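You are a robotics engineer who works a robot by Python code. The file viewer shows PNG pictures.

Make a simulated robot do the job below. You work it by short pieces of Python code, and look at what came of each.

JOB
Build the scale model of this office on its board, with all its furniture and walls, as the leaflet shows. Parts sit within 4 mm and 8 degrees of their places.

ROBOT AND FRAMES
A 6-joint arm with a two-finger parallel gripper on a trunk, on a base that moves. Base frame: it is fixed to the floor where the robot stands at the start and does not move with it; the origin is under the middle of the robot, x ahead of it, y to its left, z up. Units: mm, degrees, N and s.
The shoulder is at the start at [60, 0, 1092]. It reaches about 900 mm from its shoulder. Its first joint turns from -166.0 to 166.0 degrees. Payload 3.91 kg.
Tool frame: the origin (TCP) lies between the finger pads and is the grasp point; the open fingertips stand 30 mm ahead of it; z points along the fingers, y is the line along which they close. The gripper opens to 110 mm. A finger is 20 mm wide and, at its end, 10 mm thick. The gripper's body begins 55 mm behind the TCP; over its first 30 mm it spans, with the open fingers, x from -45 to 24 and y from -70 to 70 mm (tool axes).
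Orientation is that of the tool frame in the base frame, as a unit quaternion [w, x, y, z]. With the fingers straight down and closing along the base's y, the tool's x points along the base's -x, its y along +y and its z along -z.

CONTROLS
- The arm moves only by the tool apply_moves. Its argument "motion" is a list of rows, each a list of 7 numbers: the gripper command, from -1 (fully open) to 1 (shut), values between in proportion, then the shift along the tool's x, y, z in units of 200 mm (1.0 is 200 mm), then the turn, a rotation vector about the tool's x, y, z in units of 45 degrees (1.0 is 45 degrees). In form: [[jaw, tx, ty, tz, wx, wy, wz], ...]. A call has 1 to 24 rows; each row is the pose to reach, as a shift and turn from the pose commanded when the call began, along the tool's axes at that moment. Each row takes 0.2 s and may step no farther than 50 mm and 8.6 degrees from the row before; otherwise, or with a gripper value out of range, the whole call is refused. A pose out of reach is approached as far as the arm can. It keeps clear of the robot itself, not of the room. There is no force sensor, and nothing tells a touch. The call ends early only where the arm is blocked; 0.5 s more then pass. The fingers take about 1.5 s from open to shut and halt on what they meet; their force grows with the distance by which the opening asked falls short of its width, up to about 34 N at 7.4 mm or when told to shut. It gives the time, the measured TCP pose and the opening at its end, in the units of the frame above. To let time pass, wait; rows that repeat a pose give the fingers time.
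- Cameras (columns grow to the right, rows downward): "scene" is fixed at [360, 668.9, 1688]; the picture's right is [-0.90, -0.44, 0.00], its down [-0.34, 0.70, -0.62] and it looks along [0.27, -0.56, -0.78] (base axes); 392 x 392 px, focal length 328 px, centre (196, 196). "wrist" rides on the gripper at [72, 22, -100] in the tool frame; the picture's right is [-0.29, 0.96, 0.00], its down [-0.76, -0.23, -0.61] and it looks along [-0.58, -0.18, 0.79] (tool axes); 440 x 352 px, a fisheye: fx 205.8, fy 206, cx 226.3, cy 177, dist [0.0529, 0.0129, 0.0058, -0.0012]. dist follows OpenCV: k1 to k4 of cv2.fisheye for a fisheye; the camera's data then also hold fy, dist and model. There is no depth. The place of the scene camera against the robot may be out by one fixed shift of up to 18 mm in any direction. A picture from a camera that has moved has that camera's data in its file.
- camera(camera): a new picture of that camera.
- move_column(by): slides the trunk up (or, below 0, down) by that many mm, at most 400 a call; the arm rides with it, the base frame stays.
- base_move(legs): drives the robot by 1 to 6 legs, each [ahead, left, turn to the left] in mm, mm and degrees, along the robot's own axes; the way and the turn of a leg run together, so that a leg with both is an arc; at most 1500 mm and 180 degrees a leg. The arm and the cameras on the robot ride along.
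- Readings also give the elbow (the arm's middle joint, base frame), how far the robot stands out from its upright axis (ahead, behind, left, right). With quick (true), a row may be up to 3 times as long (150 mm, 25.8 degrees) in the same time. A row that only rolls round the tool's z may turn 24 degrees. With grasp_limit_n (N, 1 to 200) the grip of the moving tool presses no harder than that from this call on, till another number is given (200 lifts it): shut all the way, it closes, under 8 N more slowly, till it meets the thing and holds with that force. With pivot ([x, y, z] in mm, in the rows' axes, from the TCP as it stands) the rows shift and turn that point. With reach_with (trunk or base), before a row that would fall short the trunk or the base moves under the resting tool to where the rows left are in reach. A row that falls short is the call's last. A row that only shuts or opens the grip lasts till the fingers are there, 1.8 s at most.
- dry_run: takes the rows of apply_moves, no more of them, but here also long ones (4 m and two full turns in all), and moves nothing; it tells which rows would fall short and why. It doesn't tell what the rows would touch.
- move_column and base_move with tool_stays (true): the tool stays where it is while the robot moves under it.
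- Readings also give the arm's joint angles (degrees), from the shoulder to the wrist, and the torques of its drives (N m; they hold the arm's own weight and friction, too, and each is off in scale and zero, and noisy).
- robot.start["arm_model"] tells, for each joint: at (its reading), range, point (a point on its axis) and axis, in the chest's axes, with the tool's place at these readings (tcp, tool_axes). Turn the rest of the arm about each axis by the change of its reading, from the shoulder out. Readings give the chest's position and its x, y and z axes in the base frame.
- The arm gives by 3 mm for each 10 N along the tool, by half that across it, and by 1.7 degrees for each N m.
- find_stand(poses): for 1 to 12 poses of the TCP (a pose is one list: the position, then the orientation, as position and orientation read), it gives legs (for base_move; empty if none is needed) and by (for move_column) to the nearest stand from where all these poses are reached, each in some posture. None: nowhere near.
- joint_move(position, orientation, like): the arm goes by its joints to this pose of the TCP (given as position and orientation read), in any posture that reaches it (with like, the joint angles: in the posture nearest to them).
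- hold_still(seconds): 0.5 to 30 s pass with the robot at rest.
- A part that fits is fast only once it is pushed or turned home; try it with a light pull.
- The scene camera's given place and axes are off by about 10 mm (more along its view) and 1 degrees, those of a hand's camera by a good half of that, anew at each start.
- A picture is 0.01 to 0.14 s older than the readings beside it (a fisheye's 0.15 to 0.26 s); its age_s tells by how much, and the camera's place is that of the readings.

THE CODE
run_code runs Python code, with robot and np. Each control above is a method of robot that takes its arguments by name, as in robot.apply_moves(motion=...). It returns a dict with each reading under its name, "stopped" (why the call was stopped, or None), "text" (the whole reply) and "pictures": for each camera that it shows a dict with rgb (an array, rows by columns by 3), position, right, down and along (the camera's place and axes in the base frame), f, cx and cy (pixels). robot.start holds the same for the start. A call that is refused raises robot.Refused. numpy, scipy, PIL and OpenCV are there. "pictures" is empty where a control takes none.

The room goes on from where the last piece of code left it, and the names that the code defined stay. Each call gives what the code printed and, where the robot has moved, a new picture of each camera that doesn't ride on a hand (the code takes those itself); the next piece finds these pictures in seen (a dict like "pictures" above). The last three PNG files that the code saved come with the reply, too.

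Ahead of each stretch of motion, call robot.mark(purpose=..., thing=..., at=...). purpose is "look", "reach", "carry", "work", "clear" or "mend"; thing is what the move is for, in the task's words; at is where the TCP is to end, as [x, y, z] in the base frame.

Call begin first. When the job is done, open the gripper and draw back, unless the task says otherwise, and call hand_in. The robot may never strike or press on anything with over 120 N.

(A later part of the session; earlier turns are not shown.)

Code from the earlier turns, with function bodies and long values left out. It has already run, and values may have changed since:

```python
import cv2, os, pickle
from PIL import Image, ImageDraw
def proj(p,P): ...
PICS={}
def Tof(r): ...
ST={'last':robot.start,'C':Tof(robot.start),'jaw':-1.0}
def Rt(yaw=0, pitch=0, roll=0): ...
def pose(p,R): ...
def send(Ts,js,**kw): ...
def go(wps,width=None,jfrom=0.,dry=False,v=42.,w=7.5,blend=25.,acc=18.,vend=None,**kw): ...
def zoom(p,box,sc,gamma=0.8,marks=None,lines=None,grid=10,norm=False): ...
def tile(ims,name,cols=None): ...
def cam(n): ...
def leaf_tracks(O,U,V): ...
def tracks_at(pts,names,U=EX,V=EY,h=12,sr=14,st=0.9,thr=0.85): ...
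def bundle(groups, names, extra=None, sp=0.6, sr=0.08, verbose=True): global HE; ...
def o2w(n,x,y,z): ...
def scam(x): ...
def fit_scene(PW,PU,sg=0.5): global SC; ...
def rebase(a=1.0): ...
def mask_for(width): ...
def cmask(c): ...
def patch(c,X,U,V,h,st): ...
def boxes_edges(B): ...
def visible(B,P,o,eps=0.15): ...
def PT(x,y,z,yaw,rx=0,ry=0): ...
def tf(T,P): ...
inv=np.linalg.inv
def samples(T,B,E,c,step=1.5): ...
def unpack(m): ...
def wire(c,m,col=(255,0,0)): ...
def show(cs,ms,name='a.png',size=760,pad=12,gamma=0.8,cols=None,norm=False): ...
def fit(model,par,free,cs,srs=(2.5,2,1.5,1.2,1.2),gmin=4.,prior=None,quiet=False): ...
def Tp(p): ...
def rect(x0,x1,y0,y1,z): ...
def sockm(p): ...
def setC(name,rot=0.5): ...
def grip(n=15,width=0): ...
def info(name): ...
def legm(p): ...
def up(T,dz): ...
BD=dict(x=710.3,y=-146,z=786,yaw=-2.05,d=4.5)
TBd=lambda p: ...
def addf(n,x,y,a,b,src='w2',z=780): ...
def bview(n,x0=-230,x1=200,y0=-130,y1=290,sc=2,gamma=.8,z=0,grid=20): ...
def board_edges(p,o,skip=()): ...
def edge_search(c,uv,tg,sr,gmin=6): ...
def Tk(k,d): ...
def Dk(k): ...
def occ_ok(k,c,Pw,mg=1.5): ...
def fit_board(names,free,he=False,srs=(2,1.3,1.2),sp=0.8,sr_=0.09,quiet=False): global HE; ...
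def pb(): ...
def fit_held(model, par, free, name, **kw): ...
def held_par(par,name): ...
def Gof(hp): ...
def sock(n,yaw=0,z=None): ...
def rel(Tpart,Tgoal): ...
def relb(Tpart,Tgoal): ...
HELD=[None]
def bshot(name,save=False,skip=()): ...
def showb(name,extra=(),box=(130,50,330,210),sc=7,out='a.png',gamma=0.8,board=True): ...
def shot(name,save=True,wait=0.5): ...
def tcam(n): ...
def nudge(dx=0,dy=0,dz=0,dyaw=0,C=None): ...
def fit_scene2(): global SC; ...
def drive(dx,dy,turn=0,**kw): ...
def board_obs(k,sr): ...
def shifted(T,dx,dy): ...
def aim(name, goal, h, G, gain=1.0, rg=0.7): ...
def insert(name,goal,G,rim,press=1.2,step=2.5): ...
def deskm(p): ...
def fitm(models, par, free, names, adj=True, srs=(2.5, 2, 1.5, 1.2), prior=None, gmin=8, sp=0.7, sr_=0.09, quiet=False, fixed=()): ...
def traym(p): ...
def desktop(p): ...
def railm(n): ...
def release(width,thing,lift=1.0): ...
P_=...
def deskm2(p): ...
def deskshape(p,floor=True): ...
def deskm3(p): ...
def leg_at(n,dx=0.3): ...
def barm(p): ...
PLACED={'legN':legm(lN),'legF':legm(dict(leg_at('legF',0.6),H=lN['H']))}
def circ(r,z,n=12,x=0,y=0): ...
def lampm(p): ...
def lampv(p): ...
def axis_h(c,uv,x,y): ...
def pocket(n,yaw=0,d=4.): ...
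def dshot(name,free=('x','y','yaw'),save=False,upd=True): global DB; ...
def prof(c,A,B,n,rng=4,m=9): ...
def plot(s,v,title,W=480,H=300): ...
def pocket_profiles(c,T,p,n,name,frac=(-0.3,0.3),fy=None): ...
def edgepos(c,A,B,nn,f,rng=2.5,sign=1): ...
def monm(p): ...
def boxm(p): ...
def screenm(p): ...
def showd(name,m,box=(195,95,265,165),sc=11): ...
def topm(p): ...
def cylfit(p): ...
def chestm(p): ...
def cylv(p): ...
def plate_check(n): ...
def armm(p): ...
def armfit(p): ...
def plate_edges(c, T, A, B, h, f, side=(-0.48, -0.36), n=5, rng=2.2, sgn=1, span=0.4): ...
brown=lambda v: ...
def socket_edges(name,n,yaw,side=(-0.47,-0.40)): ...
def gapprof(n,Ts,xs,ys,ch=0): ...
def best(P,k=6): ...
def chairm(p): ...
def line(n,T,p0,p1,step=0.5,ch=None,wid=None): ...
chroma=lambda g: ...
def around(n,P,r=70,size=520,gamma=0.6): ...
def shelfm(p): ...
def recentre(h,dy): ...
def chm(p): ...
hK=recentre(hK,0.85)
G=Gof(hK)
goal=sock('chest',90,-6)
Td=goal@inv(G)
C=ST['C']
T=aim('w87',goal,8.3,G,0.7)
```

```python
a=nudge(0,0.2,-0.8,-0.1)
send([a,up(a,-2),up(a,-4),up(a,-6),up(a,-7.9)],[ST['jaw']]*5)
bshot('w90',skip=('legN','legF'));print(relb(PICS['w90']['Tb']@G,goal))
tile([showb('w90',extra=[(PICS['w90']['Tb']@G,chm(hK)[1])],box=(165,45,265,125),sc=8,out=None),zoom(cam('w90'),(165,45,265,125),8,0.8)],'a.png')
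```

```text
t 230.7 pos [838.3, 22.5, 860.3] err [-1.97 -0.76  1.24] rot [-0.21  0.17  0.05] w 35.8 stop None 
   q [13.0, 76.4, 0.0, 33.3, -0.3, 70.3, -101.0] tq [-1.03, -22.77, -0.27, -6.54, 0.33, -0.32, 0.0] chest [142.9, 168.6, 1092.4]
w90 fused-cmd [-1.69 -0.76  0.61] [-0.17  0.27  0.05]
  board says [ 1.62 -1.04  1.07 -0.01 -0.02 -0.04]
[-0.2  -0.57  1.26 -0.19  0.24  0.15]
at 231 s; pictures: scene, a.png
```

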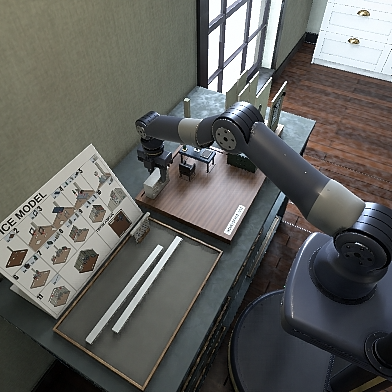

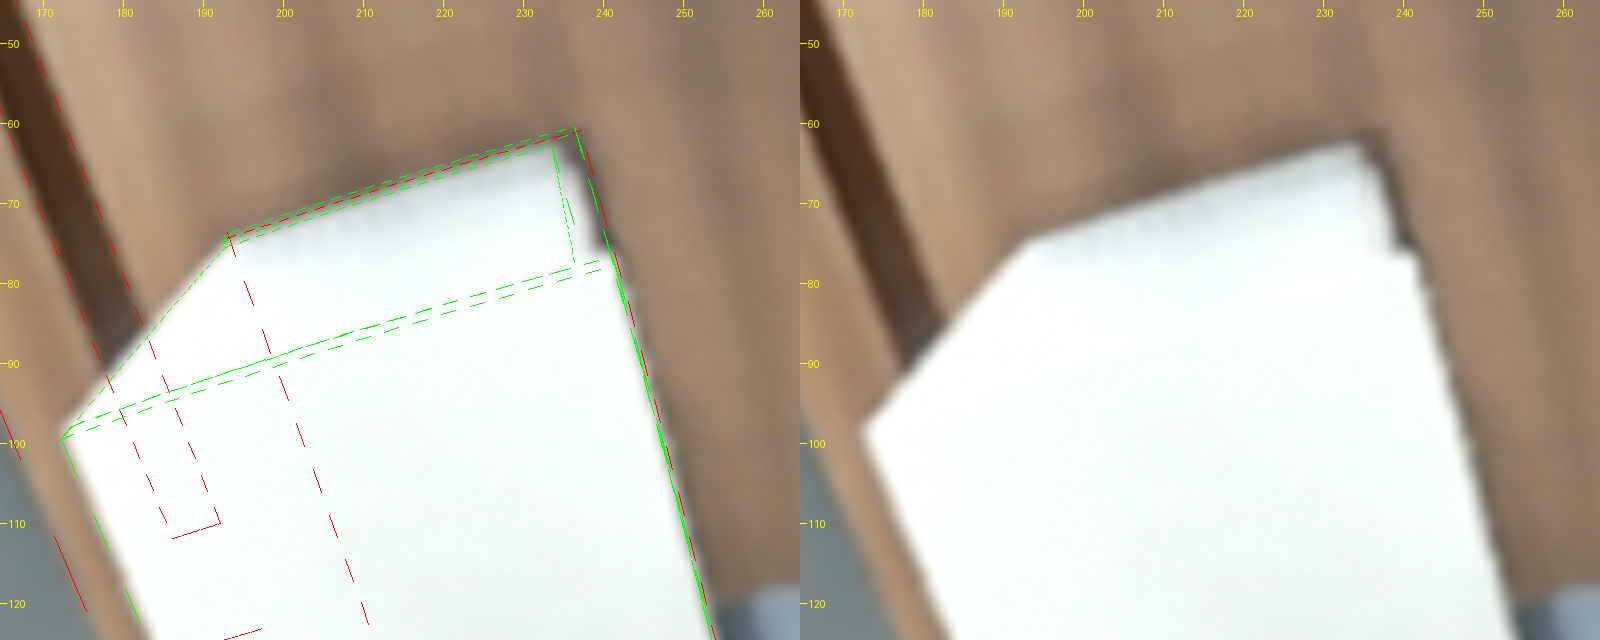

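```python
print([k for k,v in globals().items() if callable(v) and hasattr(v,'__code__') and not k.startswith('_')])
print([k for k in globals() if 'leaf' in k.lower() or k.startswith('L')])
tile([zoom(cam('w84'),(0,60,130,250),5,1.0),zoom(cam('w80'),(0,85,180,275),5,0.8)],'a.png')
```

```text
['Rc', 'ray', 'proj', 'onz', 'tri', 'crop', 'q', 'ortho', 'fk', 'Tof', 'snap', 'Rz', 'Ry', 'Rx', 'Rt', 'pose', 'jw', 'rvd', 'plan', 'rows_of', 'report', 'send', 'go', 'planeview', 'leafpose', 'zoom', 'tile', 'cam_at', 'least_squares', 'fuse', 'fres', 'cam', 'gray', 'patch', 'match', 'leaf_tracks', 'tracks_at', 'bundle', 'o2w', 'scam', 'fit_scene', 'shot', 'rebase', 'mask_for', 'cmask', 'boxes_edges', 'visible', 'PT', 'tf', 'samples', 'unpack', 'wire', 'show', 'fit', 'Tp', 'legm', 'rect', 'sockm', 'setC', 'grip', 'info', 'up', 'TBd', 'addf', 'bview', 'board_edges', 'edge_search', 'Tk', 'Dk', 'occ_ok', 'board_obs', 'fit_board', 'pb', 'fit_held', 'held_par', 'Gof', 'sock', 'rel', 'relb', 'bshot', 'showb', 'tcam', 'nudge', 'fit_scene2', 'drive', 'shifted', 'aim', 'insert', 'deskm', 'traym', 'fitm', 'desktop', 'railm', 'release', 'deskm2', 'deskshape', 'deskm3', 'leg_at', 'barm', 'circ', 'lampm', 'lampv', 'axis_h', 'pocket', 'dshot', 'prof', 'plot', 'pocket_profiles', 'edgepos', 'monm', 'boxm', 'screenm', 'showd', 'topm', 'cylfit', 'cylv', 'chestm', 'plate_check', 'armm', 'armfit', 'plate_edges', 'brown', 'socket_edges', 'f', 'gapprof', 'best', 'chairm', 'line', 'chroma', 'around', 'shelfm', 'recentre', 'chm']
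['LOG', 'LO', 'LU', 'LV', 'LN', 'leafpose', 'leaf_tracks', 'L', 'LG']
at 231 s; pictures: a.png
```

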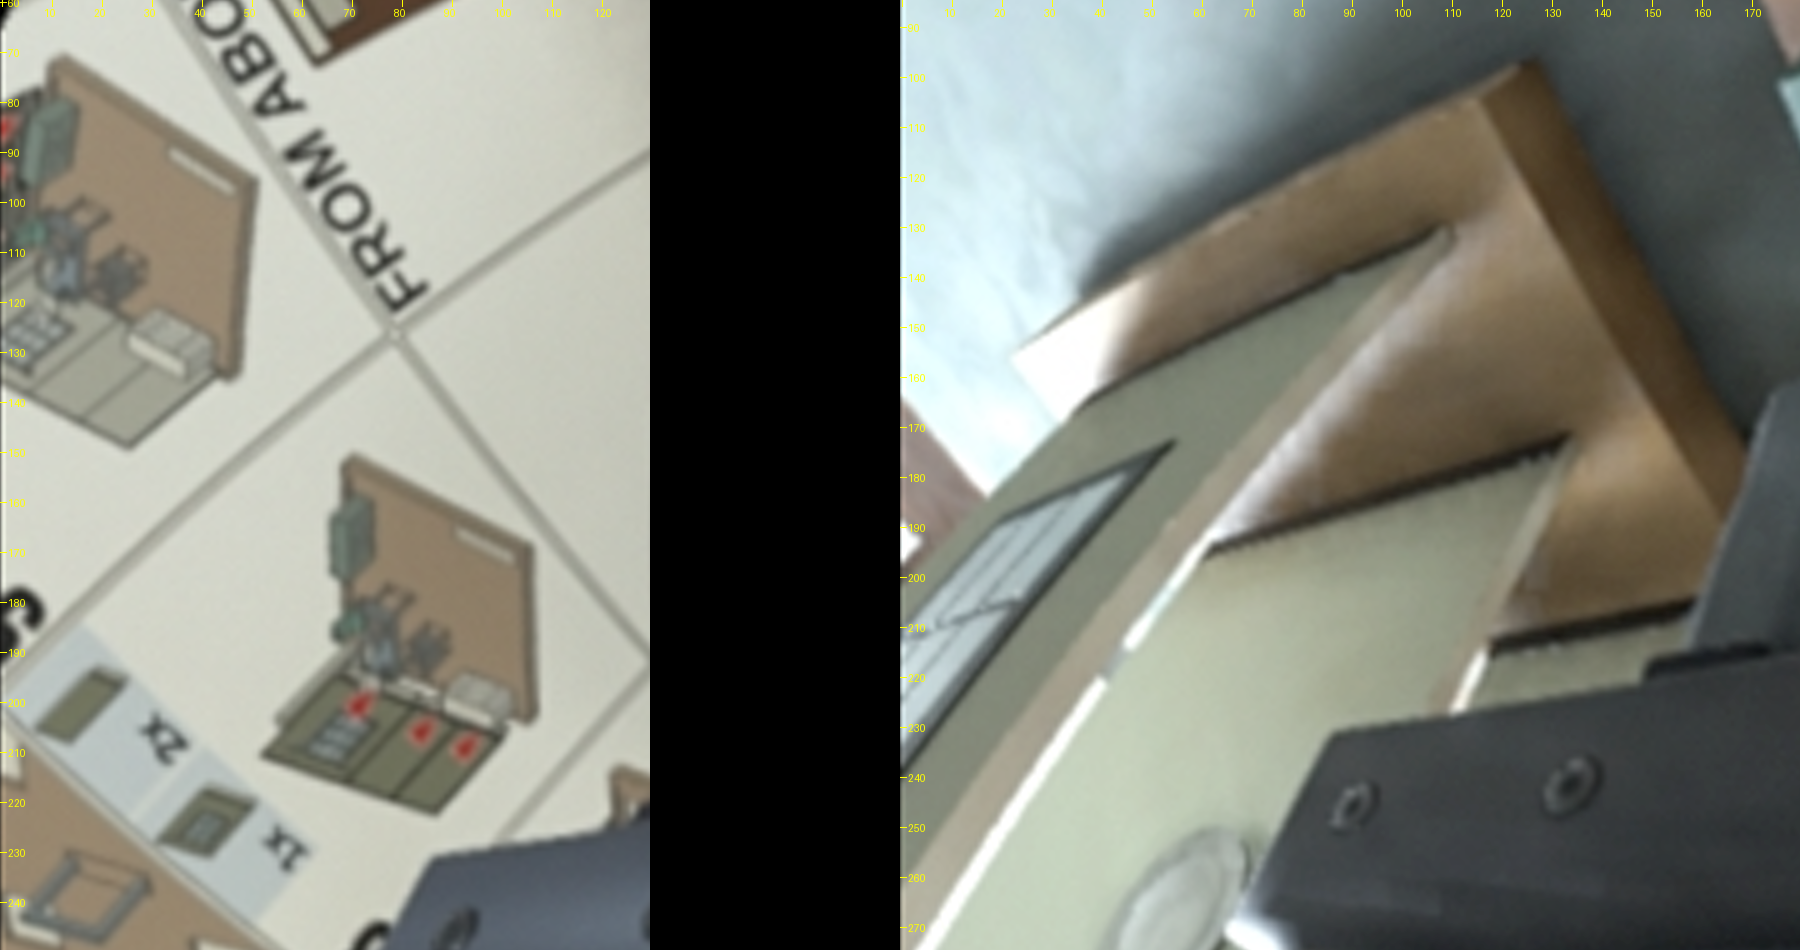

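```python
RK=dict(x=651,y=-420,z=783,yaw=-2.3,rx=0,ry=0,A=220,B=195,H=203,t=6,Ww=152.5,Wn=89,
 x0=-86,y0=-3,x1=-29,y1=-3,x2=30,y2=42,x3=30,y3=-48,x4=85,y4=42,x5=85,y5=-48)
def rackm(p):
    B=[(-p['A']/2,p['A']/2,-p['B']/2,p['B']/2,760-p['z'],0)]
    for k in range(6):
        W=p['Ww'] if k<2 else p['Wn'];x,y=p['x%d'%k],p['y%d'%k];B.append((x-p['t']/2,x+p['t']/2,y-W/2,y+W/2,0,p['H']))
    return Tp(p),B
def ov(n,ms,box,sc,gamma=0.8):
    c=cam(n) if isinstance(n,str) else n;L=[]
    for m,col in zip(ms,[(255,0,0),(0,255,0),(255,255,0),(0,255,255)]*3): L+=wire(c,m,col)
    return zoom(c,box,sc,gamma,lines=L)
tile([ov('w80',[rackm(RK)],(0,85,180,265),4.4),ov('w73',[rackm(RK)],(0,0,180,260),3.05),ov('w1',[rackm(RK)],(55,100,205,250),5.3),ov('s0',[rackm(RK)],(205,62,305,162),8)],'a.png',2)
```

```text
at 231 s; pictures: a.png
```

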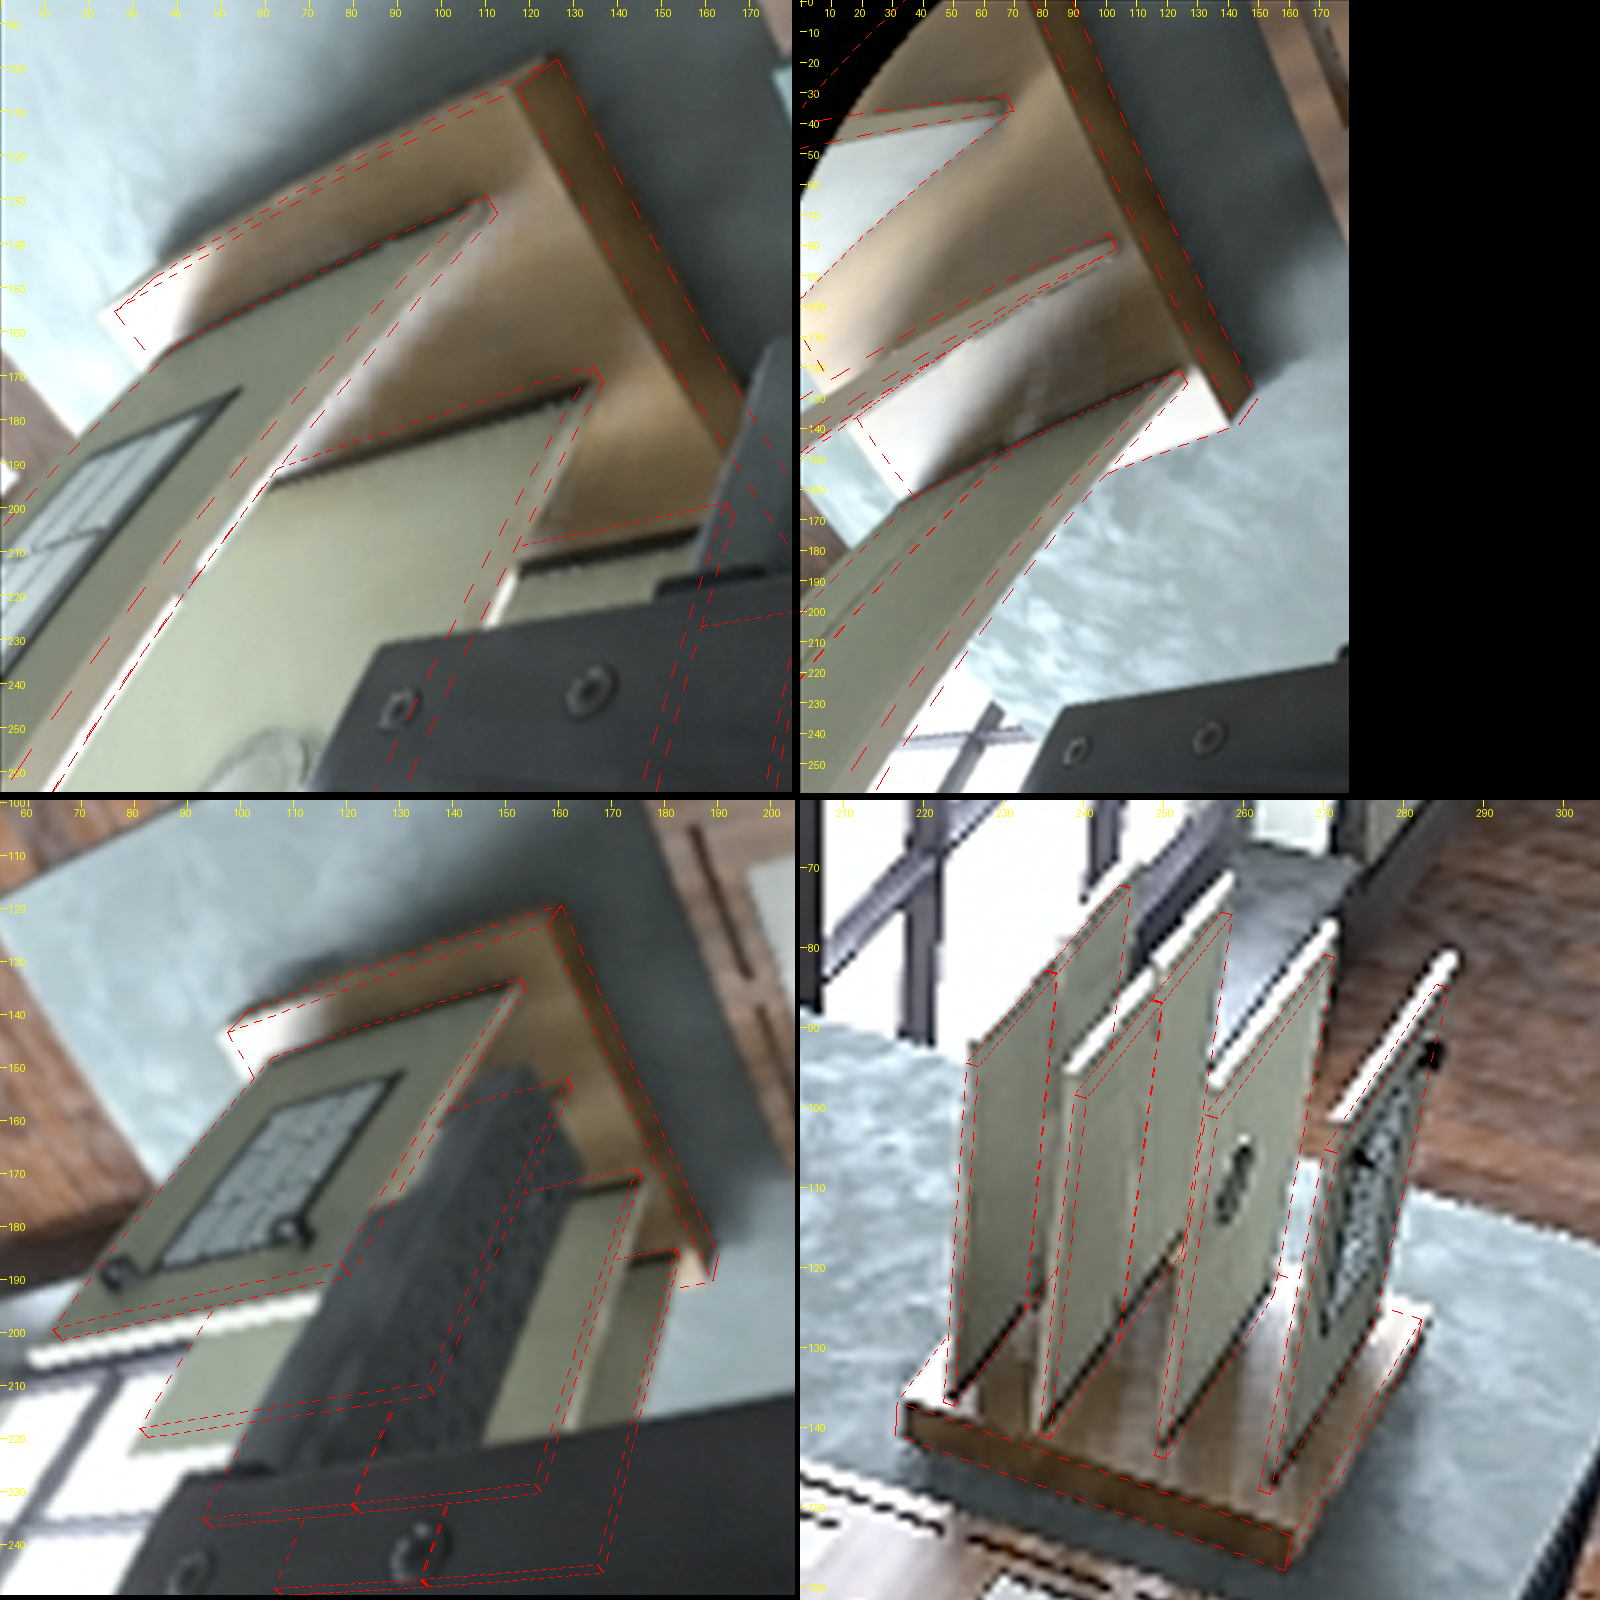

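```python
RK.update(H=219,z=781,x1=-26,x2=35,x3=35,x4=86,x5=86,A=222,B=200,y=-422,y0=-1.5,y1=-1.5,y2=44,y3=-46,y4=44,y5=-46)
for k in range(6): RK['l%d'%k]=0.
def rackbase(p): return Tp(p),[(-p['A']/2,p['A']/2,-p['B']/2,p['B']/2,760-p['z'],0)]
def pT(p,k): return Tp(p)@Tp(dict(x=p['x%d'%k],y=p['y%d'%k],z=0,yaw=0,rx=0,ry=p['l%d'%k]))
def pnl(k): 
    def m(p):
        W=p['Ww'] if k<2 else p['Wn'];return pT(p,k),[(-p['t']/2,p['t']/2,-W/2,W/2,0,p['H'])]
    return m
MR=[rackbase]+[pnl(k) for k in range(6)]
fr=['x','y','z','yaw','A','B','H','t','Ww','Wn']+[a+str(k) for k in range(6) for a in 'xyl']
RK=fitm(MR,RK,fr,['w0','w1','w2','w47','w52','w58','w73','w76','w80','w83','s0'],adj=False,srs=(3,2.5,2,1.5,1.2),prior={**{'l%d'%k:1 for k in range(6)},'Wn':1,'t':1})
def rshow(p):
    ms=[m(p) for m in MR];return ms
tile([ov('w80',rshow(RK),(0,85,180,265),4.4),ov('w73',rshow(RK),(0,0,180,260),3.05),ov('w1',rshow(RK),(55,100,205,250),5.3),ov('s0',rshow(RK),(205,62,305,162),8)],'a.png',2)
```

```text
x=647.69(0.07) y=-421.95(0.18) z=788.61(0.13) yaw=-2.75(0.03) A=219.99(0.13) B=200.46(0.25) H=215.61(0.43) t=6.06(0.05) Ww=151.16(0.36) Wn=90.13(0.43) x0=-85.22(0.11) y0=0.89(0.30) l0=-0.13(0.07) x1=-24.91(0.09) y1=-0.22(0.25) l1=-0.03(0.08) x2=35.75(0.09) y2=49.02(0.36) l2=-0.29(0.06) x3=35.93(0.11) y3=-53.23(0.88) l3=0.42(0.14) x4=86.83(0.12) y4=44.23(0.42) l4=-0.25(0.05) x5=86.99(0.15) y5=-53.12(1.08) l5=-0.56(0.13) res 0.3
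   w0 217 
   w1 265 
   w2 576 
   w47 650 
   w52 657 
   w58 680 
   w73 915 
   w76 755 
   w80 475 
   w83 427 
   s0 400
at 231 s; pictures: a.png
```

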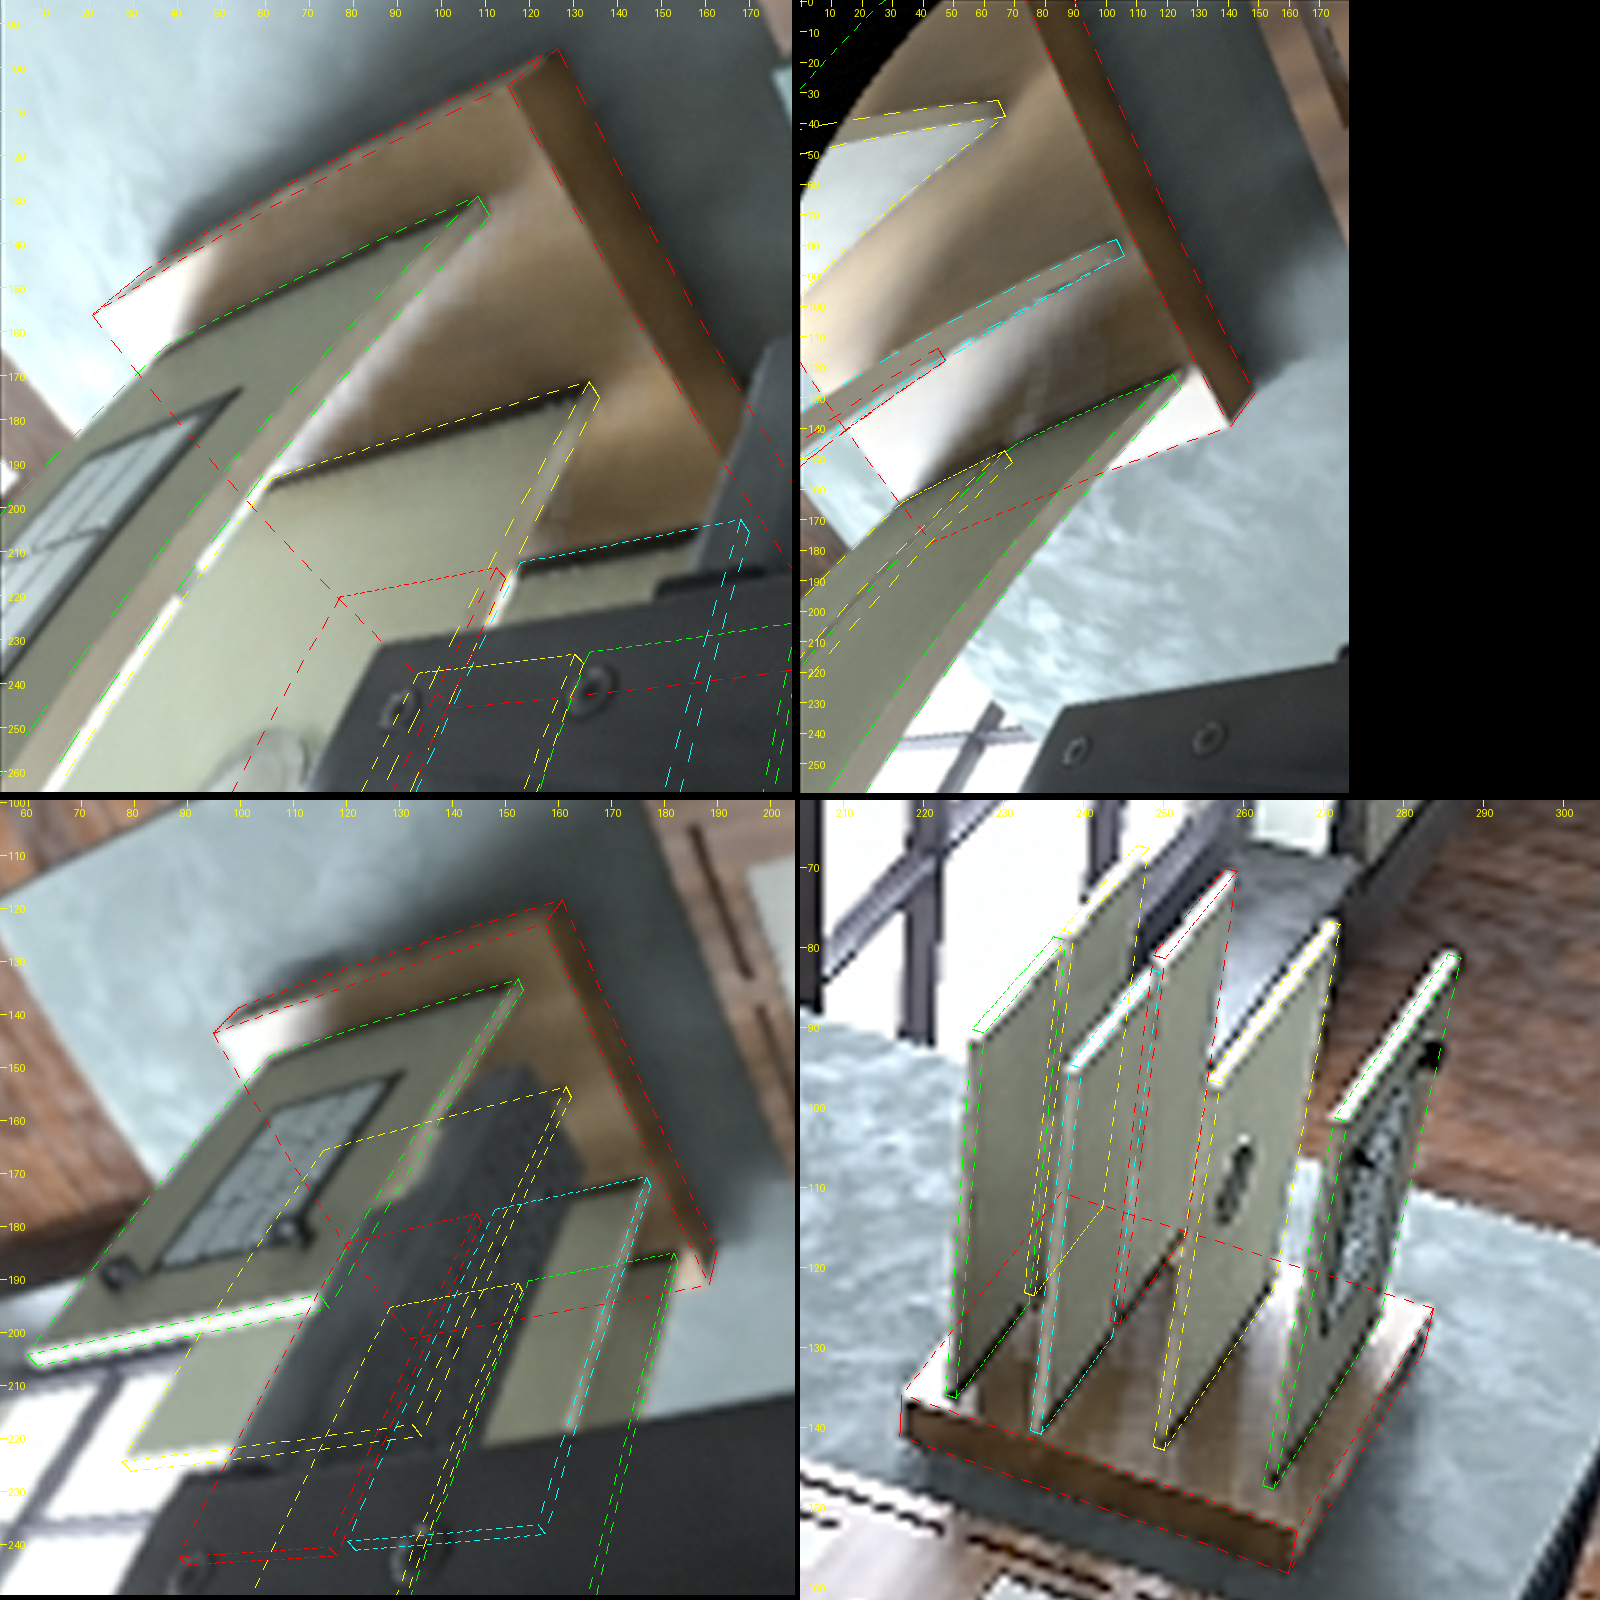

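```python
print({k:round(float(v),2) for k,v in BD.items()})
print({k:round(float(v),2) for k,v in P_.items()})
for P in (tf(TBd(BD),(155.7,162,0))[0],tf(TBd(BD),(155.7,245,0))[0],tf(TBd(BD),(155.7,-75,0))[0]):
    print(P);[print('  ',b) for b in best(P,14)]
```

```text
{'x': 710.3, 'y': -146.0, 'z': 788.2, 'yaw': -1.96, 'd': 6.0, 'legN_x': -0.18, 'legN_y': 3.05, 'legN_a': 16.97, 'legN_b': 54.74, 'legF_x': 112.68, 'legF_y': 2.96, 'legF_a': 17.84, 'legF_b': 54.72, 'arm_x': 59.33, 'arm_y': 77.65, 'arm_a': 49.67, 'arm_b': 48.28, 'shelf_x': -101.43, 'shelf_y': -65.61, 'shelf_a': 116.83, 'shelf_b': 35.71, 'chair_x': 59.65, 'chair_y': -57.44, 'chair_a': 36.79, 'chair_b': 37.76, 'chest_x': 123.63, 'chest_y': 182.02, 'chest_a': 37.64, 'chest_b': 110.23, 'r1_x': 63.49, 'r1_y': -96.56, 'r1_a': 140.51, 'r1_b': 5.57, 'r2_x': -57.92, 'r2_y': -96.59, 'r2_a': 76.7, 'r2_b': 5.9, 'r3_x': -147.64, 'r3_y': -96.59, 'r3_a': 76.92, 'r3_b': 5.91, 'b1_x': 155.75, 'b1_y': -6.0, 'b1_a': 5.26, 'b1_b': 141.0, 'b2_x': 155.63, 'b2_y': 117.0, 'b2_a': 5.64, 'b2_b': 77.0, 'b3_x': 155.68, 'b3_y': 207.0, 'b3_a': 5.72, 'b3_b': 77.0, 'lab_x': -181.03, 'lab_y': 180.62, 'lab_a': 23.28, 'lab_b': 132.01, 'out_x': -17.7, 'out_y': 75.92, 'out_a': 377.14, 'out_b': 375.33}
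{'x': 573.45, 'y': 333.32, 'z': 778.59, 'yaw': 82.33, 'L': 126.24, 'W': 60.02, 't': 0.01, 'lax': 44.96, 'lay': 13.21, 'laa': 15.26, 'lab': 16.22, 'mox': 3.58, 'moy': -4.11, 'moa': 23.43, 'mob': 13.1, 'prx': -38.11, 'pry': 0.22, 'pra': 31.58, 'prb': 42.09, 'tx': 683.9, 'ty': 375.39, 'tz': 774.64, 'tyaw': -2.53, 'tA': 300.15, 'tB': 440.25, 'tw': 5.91, 'rz': 781.51, 'rW': 20.41, 'r1x': 678.72, 'r1y': 348.93, 'r1yaw': -2.35, 'r1L': 338.18, 'r2x': 721.22, 'r2y': 403.2, 'r2yaw': -3.99, 'r2L': 337.91}
[871.46  10.57 788.2 ]
   (185, 'w90', [192.0, 118.0], [821.0, -42.0, 958.0])
   (191, 'w89', [193.0, 115.0], [821.0, -42.0, 965.0])
   (192, 'w88', [193.0, 116.0], [820.0, -43.0, 965.0])
   (205, 'w87', [195.0, 109.0], [820.0, -42.0, 980.0])
   (237, 'w24', [397.0, 132.0], [758.0, -127.0, 944.0])
   (243, 'w23', [391.0, 127.0], [757.0, -125.0, 953.0])
   (246, 'w67', [171.0, 210.0], [753.0, -133.0, 948.0])
   (246, 'w68', [171.0, 210.0], [753.0, -135.0, 948.0])
   (257, 'w22', [387.0, 121.0], [756.0, -131.0, 968.0])
   (257, 'w66', [173.0, 203.0], [752.0, -135.0, 963.0])
   (262, 'w43', [362.0, 119.0], [754.0, -112.0, 988.0])
   (263, 'w42', [361.0, 119.0], [754.0, -112.0, 990.0])
   (266, 'w39', [360.0, 120.0], [753.0, -112.0, 992.0])
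   (266, 'w40', [360.0, 119.0], [755.0, -113.0, 992.0])
[874.31  93.52 788.2 ]
   (224, 'w90', [220.0, 187.0], [821.0, -42.0, 958.0])
   (229, 'w89', [220.0, 183.0], [821.0, -42.0, 965.0])
   (230, 'w88', [220.0, 183.0], [820.0, -43.0, 965.0])
   (241, 'w87', [221.0, 175.0], [820.0, -42.0, 980.0])
   (290, 'w4', [82.0, 137.0], [725.0, 305.0, 918.0])
   (296, 'w20', [203.0, 215.0], [697.0, 230.0, 982.0])
   (309, 'w29', [372.0, 153.0], [700.0, -54.0, 996.0])
   (311, 'w43', [417.0, 108.0], [754.0, -112.0, 988.0])
   (312, 'w42', [416.0, 108.0], [754.0, -112.0, 990.0])
   (313, 'w3', [90.0, 47.0], [761.0, 267.0, 1023.0])
   (314, 'w39', [414.0, 110.0], [753.0, -112.0, 992.0])
   (314, 'w40', [414.0, 109.0], [755.0, -113.0, 992.0])
   (315, 'w41', [415.0, 108.0], [754.0, -114.0, 992.0])
   (316, 'w38', [413.0, 108.0], [754.0, -112.0, 996.0])
[ 863.34 -226.29  788.2 ]
   (213, 'w24', [168.0, 185.0], [758.0, -127.0, 944.0])
   (221, 'w23', [170.0, 180.0], [757.0, -125.0, 953.0])
   (230, 'w22', [178.0, 171.0], [756.0, -131.0, 968.0])
   (239, 'w76', [249.0, 195.0], [702.0, -198.0, 963.0])
   (244, 'w74', [248.0, 189.0], [703.0, -199.0, 971.0])
   (245, 'w75', [249.0, 191.0], [702.0, -199.0, 970.0])
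   (255, 'w43', [167.0, 166.0], [754.0, -112.0, 988.0])
   (256, 'w42', [167.0, 166.0], [754.0, -112.0, 990.0])
   (257, 'w41', [168.0, 164.0], [754.0, -114.0, 992.0])
   (258, 'w40', [167.0, 164.0], [755.0, -113.0, 992.0])
   (258, 'w73', [252.0, 184.0], [698.0, -202.0, 985.0])
   (259, 'w39', [167.0, 165.0], [753.0, -112.0, 992.0])
   (261, 'w38', [169.0, 163.0], [754.0, -112.0, 996.0])
   (262, 'w32', [191.0, 203.0], [704.0, -125.0, 969.0])
at 231 s; pictures: none, as the robot has not moved
```

```python
ns=['w2','w10','w22','w24','w29','w39','w47','w52','w58','w66','w87','w90','w4']
ims=[]
for n in ns:
    I=bview(n,140,175,-115,270,4,grid=20);d=ImageDraw.Draw(I);d.text((5,100),n,fill=(255,255,255));ims.append(I)
tile(ims,'a.png',1)
```

```text
at 231 s; pictures: a.png
```

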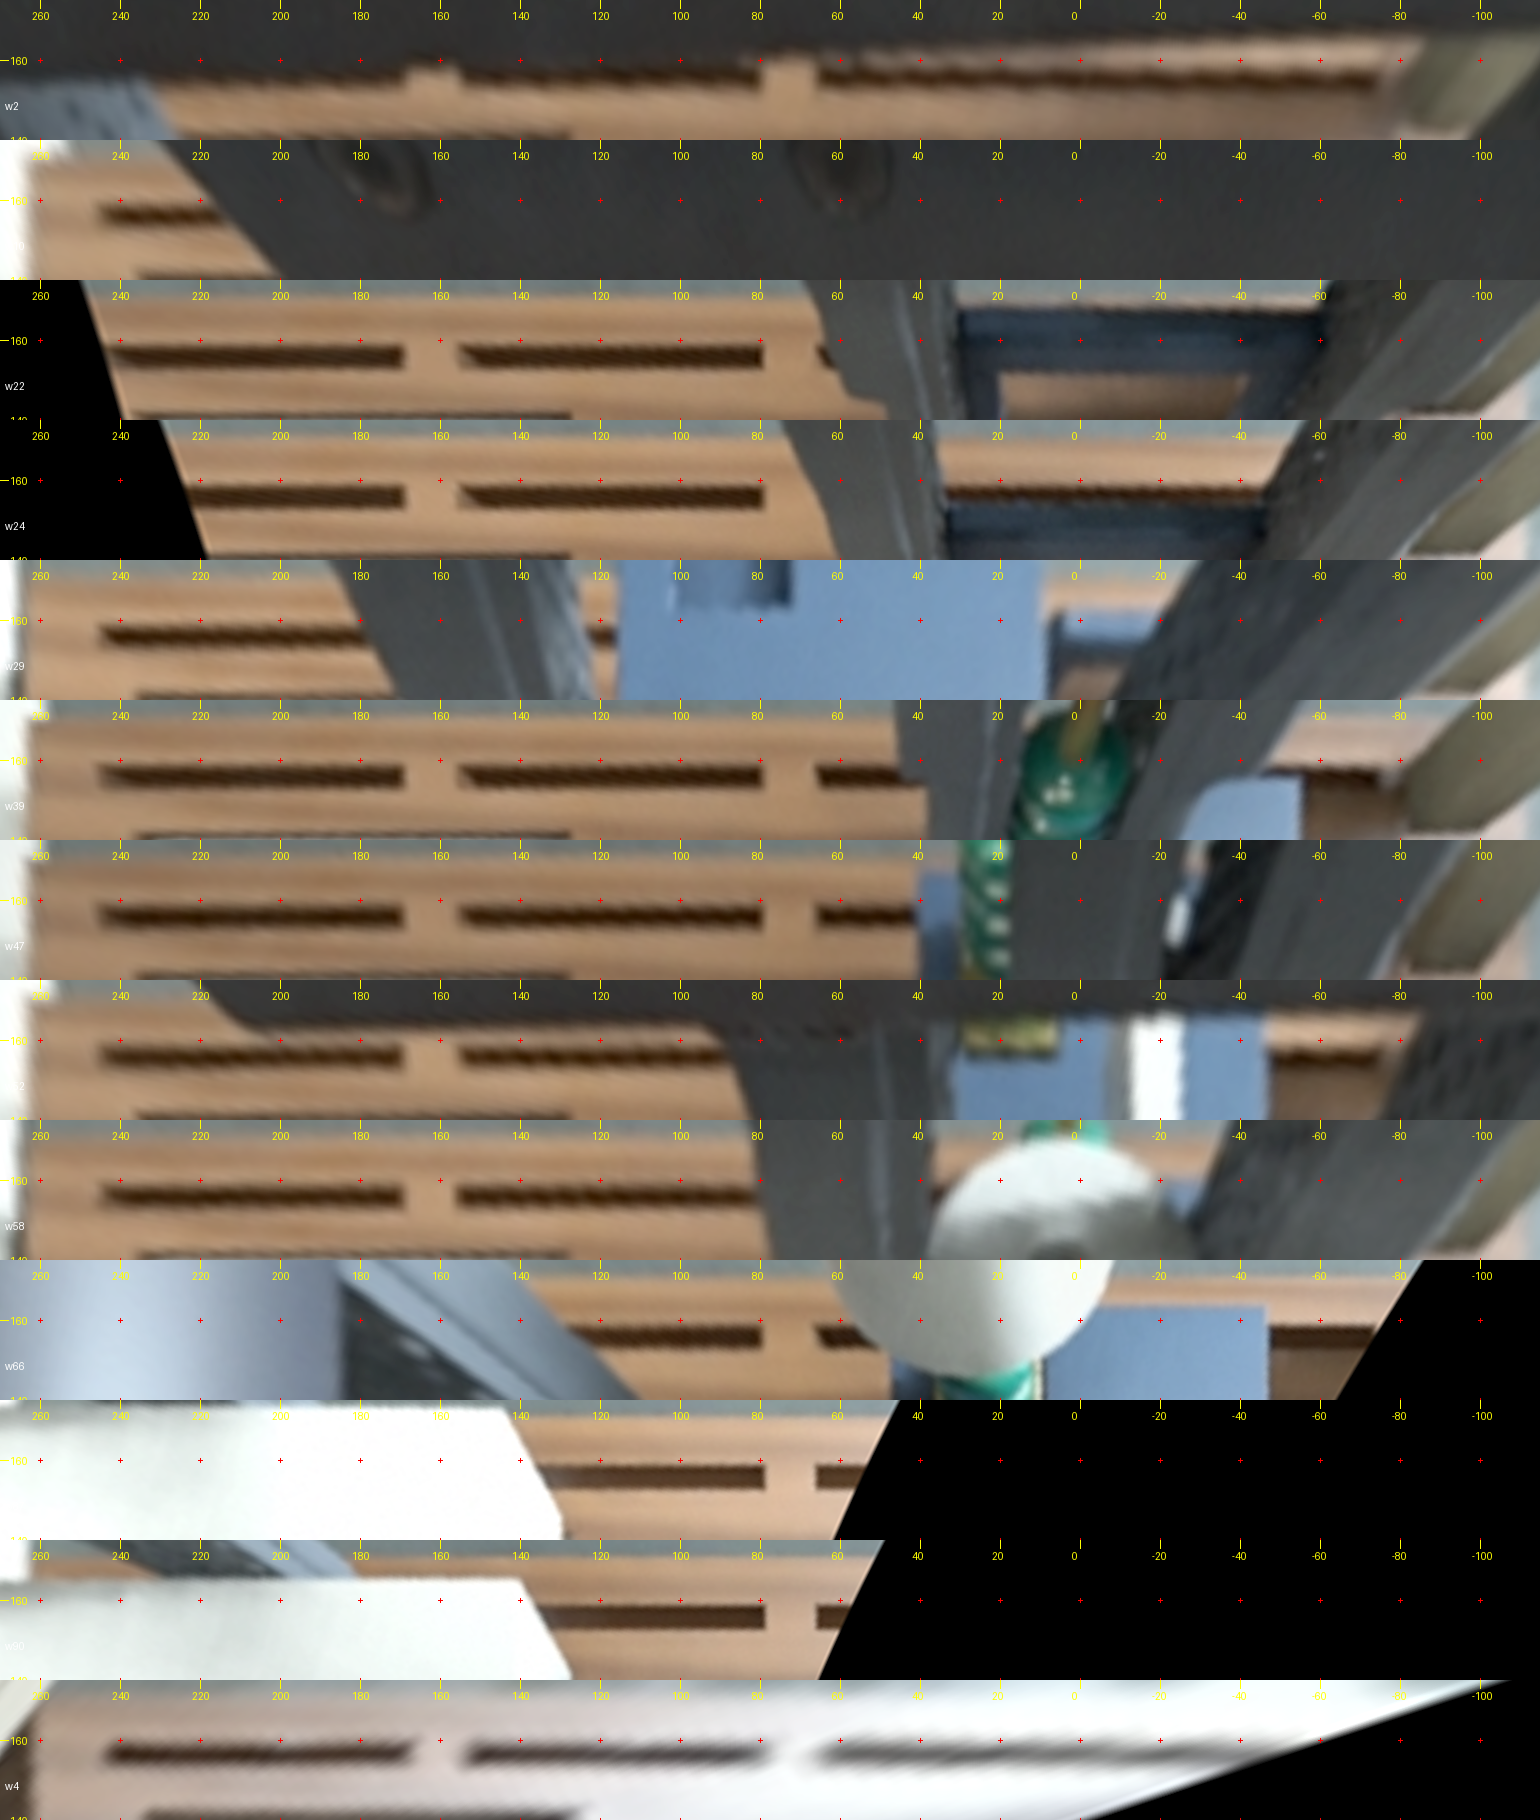

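```python
BD.update(b1_y=-4.25,b1_b=140.5,b2_y=117.25,b3_y=207.2,b2_b=76.9,b3_b=76.9)
fit_board(['w2','w22','w24','w39','w47','w66','w87','w90','w73','w80'],['b1_y','b1_b','b2_y','b2_b','b3_y','b3_b','b1_x','b2_x','b3_x'],quiet=True)
print({k:round(BD[k],2) for k in BD if k[0]=='b'})
def faceview(n,T,y0,y1,z0,z1,sc=4,x=-3,gamma=.8):
    # looks at the plane x=const of frame T from its -x side: right = -y, up = z
    c=cam(n) if isinstance(n,str) else n;W=int((y1-y0)*sc);H=int((z1-z0)*sc);Y,Z=np.meshgrid(y1-(np.arange(W)+.5)/sc,z1-(np.arange(H)+.5)/sc)
    uv=proj(c,tf(T,np.c_[np.full(Y.size,x),Y.ravel(),Z.ravel()])).astype(np.float32)
    im=cv2.remap(c['rgb'],uv[:,0].reshape(H,W),uv[:,1].reshape(H,W),cv2.INTER_CUBIC);I=Image.fromarray(((im/255.)**gamma*255).astype(np.uint8));d=ImageDraw.Draw(I)
    for z in range(int(np.ceil(z0/20)*20),int(z1),20): d.line([(0,(z1-z)*sc),(8,(z1-z)*sc)],fill=(255,255,0));d.text((10,(z1-z)*sc-5),str(z),fill=(255,255,0))
    for y in range(int(np.ceil(y0/20)*20),int(y1),20): d.line([((y1-y)*sc,0),((y1-y)*sc,8)],fill=(255,255,0));d.text(((y1-y)*sc-8,10),str(y),fill=(255,255,0))
    return I
tile([faceview(n,pT(RK,k),-90,90,-10,235,2.6) for n,k in(('w1',0),('w0',0),('s0',0),('w80',0),('w80',1),('s0',1))],'a.png',3)
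```

```text
{'b1_x': 155.81, 'b1_y': -3.77, 'b1_a': 5.26, 'b1_b': 140.73, 'b2_x': 155.63, 'b2_y': 117.56, 'b2_a': 5.64, 'b2_b': 76.72, 'b3_x': 155.67, 'b3_y': 207.16, 'b3_a': 5.72, 'b3_b': 76.92}
at 231 s; pictures: a.png
```

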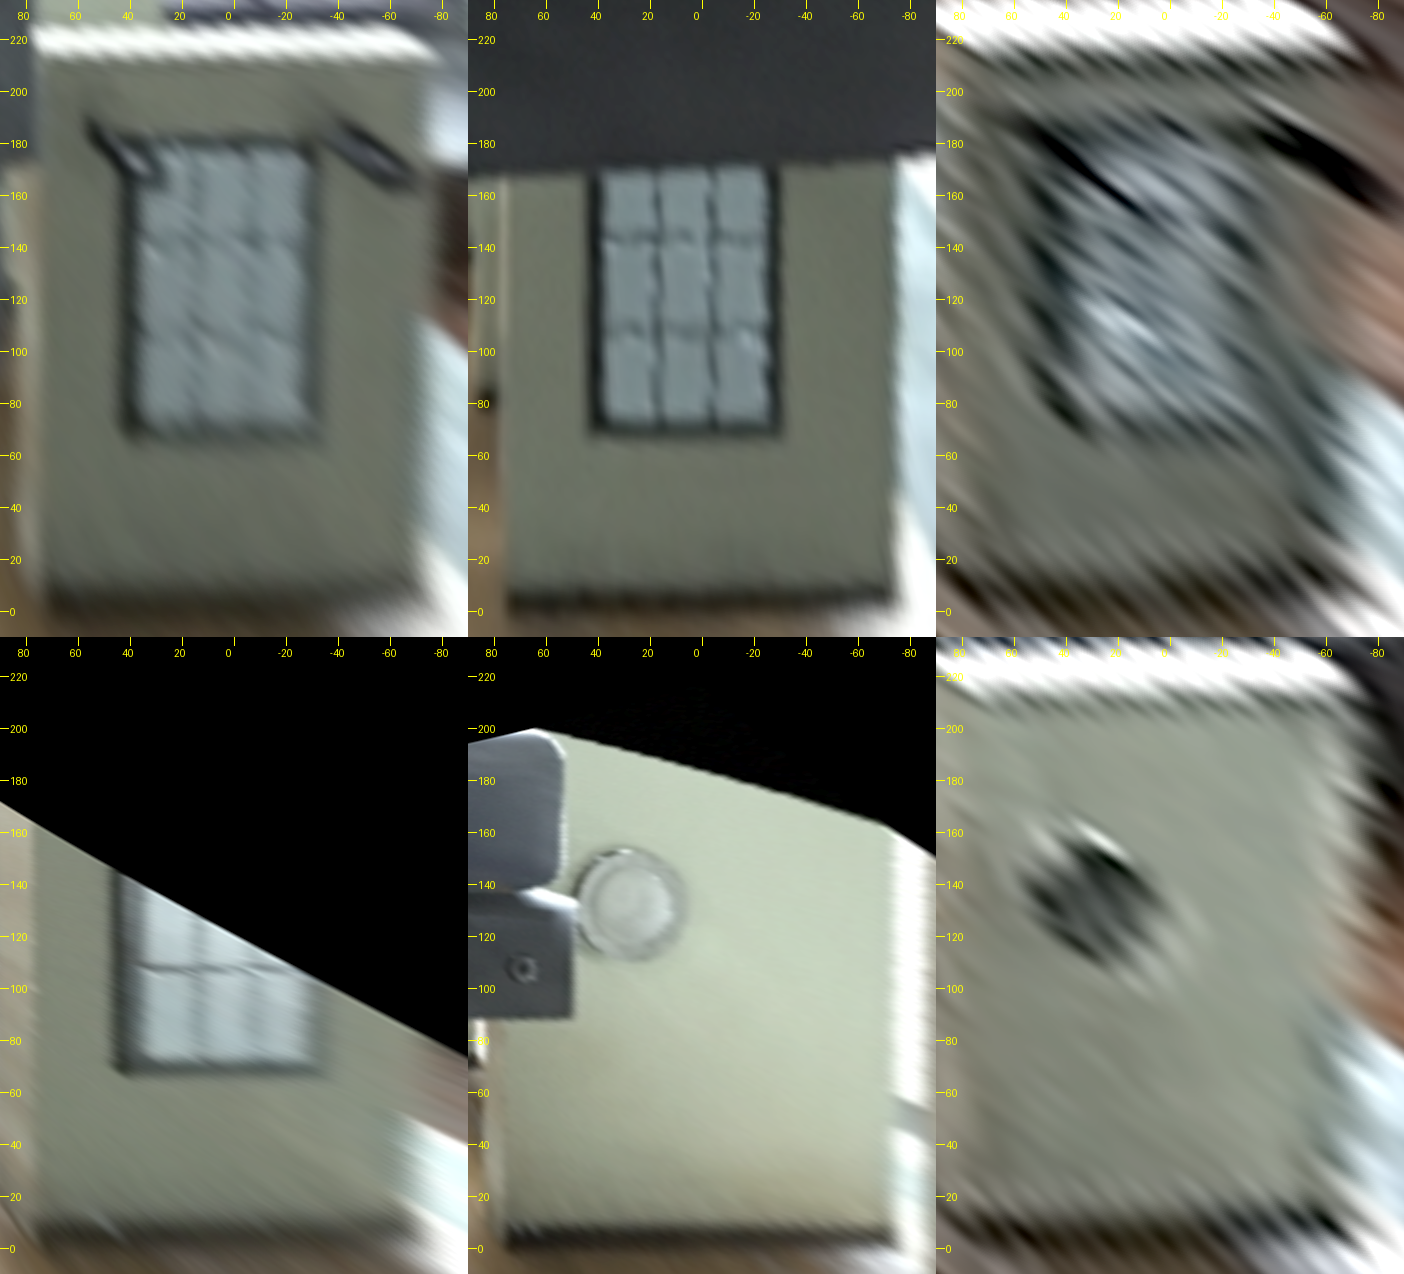

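```python
print([ (j['range']) for j in robot.start['arm_model']['joints']] if 'joints' in robot.start['arm_model'] else robot.start['arm_model'])
PLACED['chest']=(goal.copy(),chm(hK)[1]);HELD[0]=None
pg=tf(pT(RK,0),(0,20,RK['H']+4))[0];print(pg)
DX,DY=-9,-215
Hv=pose(pg+[-DX,-DY,55-58],Rt(RK['yaw']-90))
C=ST['C']
W=[up(C,70),pose([760,-40,985],Rt(28)),pose([670,-115,1000],Rt(-32)),Hv]
go(W,dry=True)
print(ST['last']['text'])
```

```text
{'at': [43.81, 18.57, 0.0, 85.27, 0.0, 76.15, -43.81], 'range': [[-164.0, 164.0], [-84.0, 118.0], [0.0, 0.0], [2.0, 152.0], [-164.0, 164.0], [-115.0, 115.0], [-172.0, 172.0]], 'point': [[59.7, 0.1, -165.5], [59.7, 0.1, 0.2], [84.7, -23.9, 103.7], [122.7, -60.4, 354.8], [192.9, -127.7, 300.0], [353.0, -281.3, 245.4], [353.0, -281.3, 175.4]], 'axis': [[0.0003, -0.0001, -1.0], [0.6923, 0.7217, 0.0001], [0.0, 0.0, 0.0], [0.6923, 0.7217, 0.0001], [0.7008, -0.6722, -0.239], [0.6922, 0.7217, 0.0001], [0.0002, -0.0001, -1.0]], 'slides': [False, False, False, False, False, False, False], 'tcp': [353.0, -281.3, 40.4], 'tool_axes': [[-1.0, 0.0, -0.0002], [0.0, 1.0, -0.0001], [0.0002, -0.0001, -1.0]]}
[ 563.08 -396.96 1008.23]
27 rows would fall short: row 24 (row 24: joint 6 at its end (1 is at the shoulder); short by 5.0 mm and 137.0 degrees; another posture of the arm reaches the last pose; with reach_with the robot looks for a place from which the rows are in reach)
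time_s: 231.2
position: [838.4, 22.5, 860.3]
orientation: [-0.004, -0.696, 0.718, 0.0]
width: 35.8
joint angles: [13.0, 76.5, 0.0, 33.1, -0.3, 70.5, -101.0]
joint torques: [-0.67, -22.96, -0.35, -6.56, 0.26, -0.44, 0.0]
elbow: [541.0, 89.9, 1206.1]
trunk travel left (down, up): [-532.0, 58.0]
robot x, y, heading: [138.5, 170.6, 0.1]
stands out: [754.0, 296.0, 296.0, 296.0]
chest position: [142.8, 168.5, 1092.4]
chest axes: [[1.0, 0.0028, -0.001], [-0.0028, 1.0, 0.0], [0.001, 0.0, 1.0]]
at 231 s; pictures: scene
```

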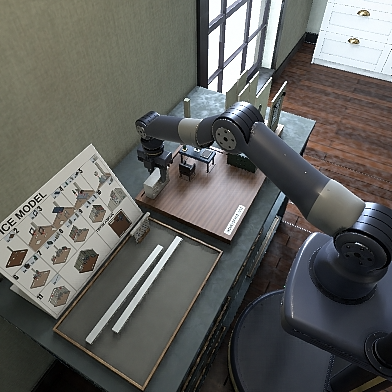

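```python
DX,DY=-5,-215
release(52,'white chest')
robot.mark(purpose='reach',thing='window wall panel',at=list(pg.round()))
Hv=pose(pg+[-DX,-DY,58-58],Rt(RK['yaw']-90))
C=ST['C']
go([up(C,70),pose([760,-40,985],Rt(28)),pose([670,-115,1000],Rt(-32)),Hv],width=34,jfrom=0.3,v=48,w=8.3,blend=30)
r=robot.move_column(by=58);print(r['text'])
ST['last']=r;ST['C']=Tof(r)
```

```text
t 232.0 pos [840.1, 23.3, 859.0] err [-0.17  0.04 -1.06] rot [ 0.02 -0.24  0.05] w 51.7 stop None 
   q [13.1, 76.2, 0.0, 34.0, 0.0, 69.6, -101.1] tq [0.34, -24.91, -0.37, -6.5, -0.03, -0.03, -0.05] chest [143.2, 168.6, 1092.3]
t 238.5 pos [565.9, -182.5, 1005.2] err [-2.18 -0.54 -3.03] rot [ 0.24  0.08 -0.  ] w 34.3 stop None 
   q [44.2, 41.1, 0.0, 74.9, 0.2, 64.1, 48.6] tq [-0.14, -17.31, -0.35, -6.32, -0.04, -0.07, 0.01] chest [142.3, 168.8, 1091.8]
time_s: 239.8
position: [565.7, -182.4, 1063.0]
orientation: [-0.003, 0.723, 0.691, 0.001]
width: 34.3
joint angles: [44.1, 41.1, 0.0, 75.1, 0.2, 64.0, 48.7]
joint torques: [0.08, -18.15, -0.32, -6.6, -0.06, 0.06, -0.02]
elbow: [358.4, 15.7, 1442.7]
trunk travel left (down, up): [-590.0, 0.0]
robot x, y, heading: [138.5, 170.6, 0.1]
stands out: [480.0, 296.0, 296.0, 408.0]
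chest position: [142.8, 168.2, 1151.5]
chest axes: [[1.0, 0.0029, -0.0006], [-0.0029, 1.0, 0.0004], [0.0006, -0.0004, 1.0]]
at 240 s; pictures: scene
```

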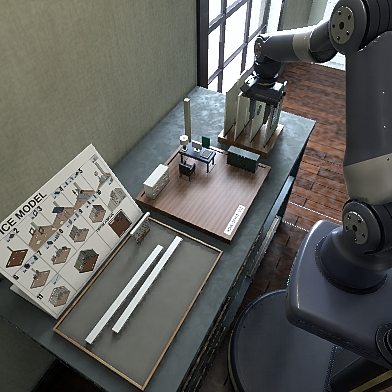

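```python
bshot('w91',True,skip=('legN','legF'))
RK=fitm(MR,RK,fr,['w0','w1','w2','w47','w52','w58','w73','w76','w80','w83','s0','w91'],adj=False,srs=(2,1.5,1.2),prior={**{'l%d'%k:1 for k in range(6)},'Wn':1,'t':1})
ov('w91',rshow(RK),(100,100,340,260),6).save('a.png')
```

```text
w91 fused-cmd [-0.19 -0.38  1.49] [-0.14 -0.12 -0.08]
  board says [-1.74  0.48  1.8   0.03  0.   -0.09]
x=647.62(0.07) y=-421.68(0.17) z=788.85(0.12) yaw=-2.73(0.03) A=220.00(0.13) B=200.22(0.25) H=215.52(0.43) t=6.08(0.05) Ww=151.28(0.36) Wn=92.64(0.39) x0=-85.16(0.11) y0=0.90(0.29) l0=-0.17(0.07) x1=-24.80(0.09) y1=-0.51(0.25) l1=-0.04(0.08) x2=35.88(0.09) y2=45.96(0.29) l2=-0.32(0.06) x3=35.92(0.11) y3=-48.38(0.90) l3=0.43(0.15) x4=87.01(0.11) y4=43.16(0.37) l4=-0.33(0.06) x5=87.04(0.15) y5=-52.74(1.06) l5=-0.72(0.12) res 0.31
   w0 218 
   w1 270 
   w2 579 
   w47 653 
   w52 646 
   w58 682 
   w73 908 
   w76 771 
   w80 475 
   w83 420 
   s0 396 
   w91 262
at 240 s; pictures: scene, w91.png, a.png
```

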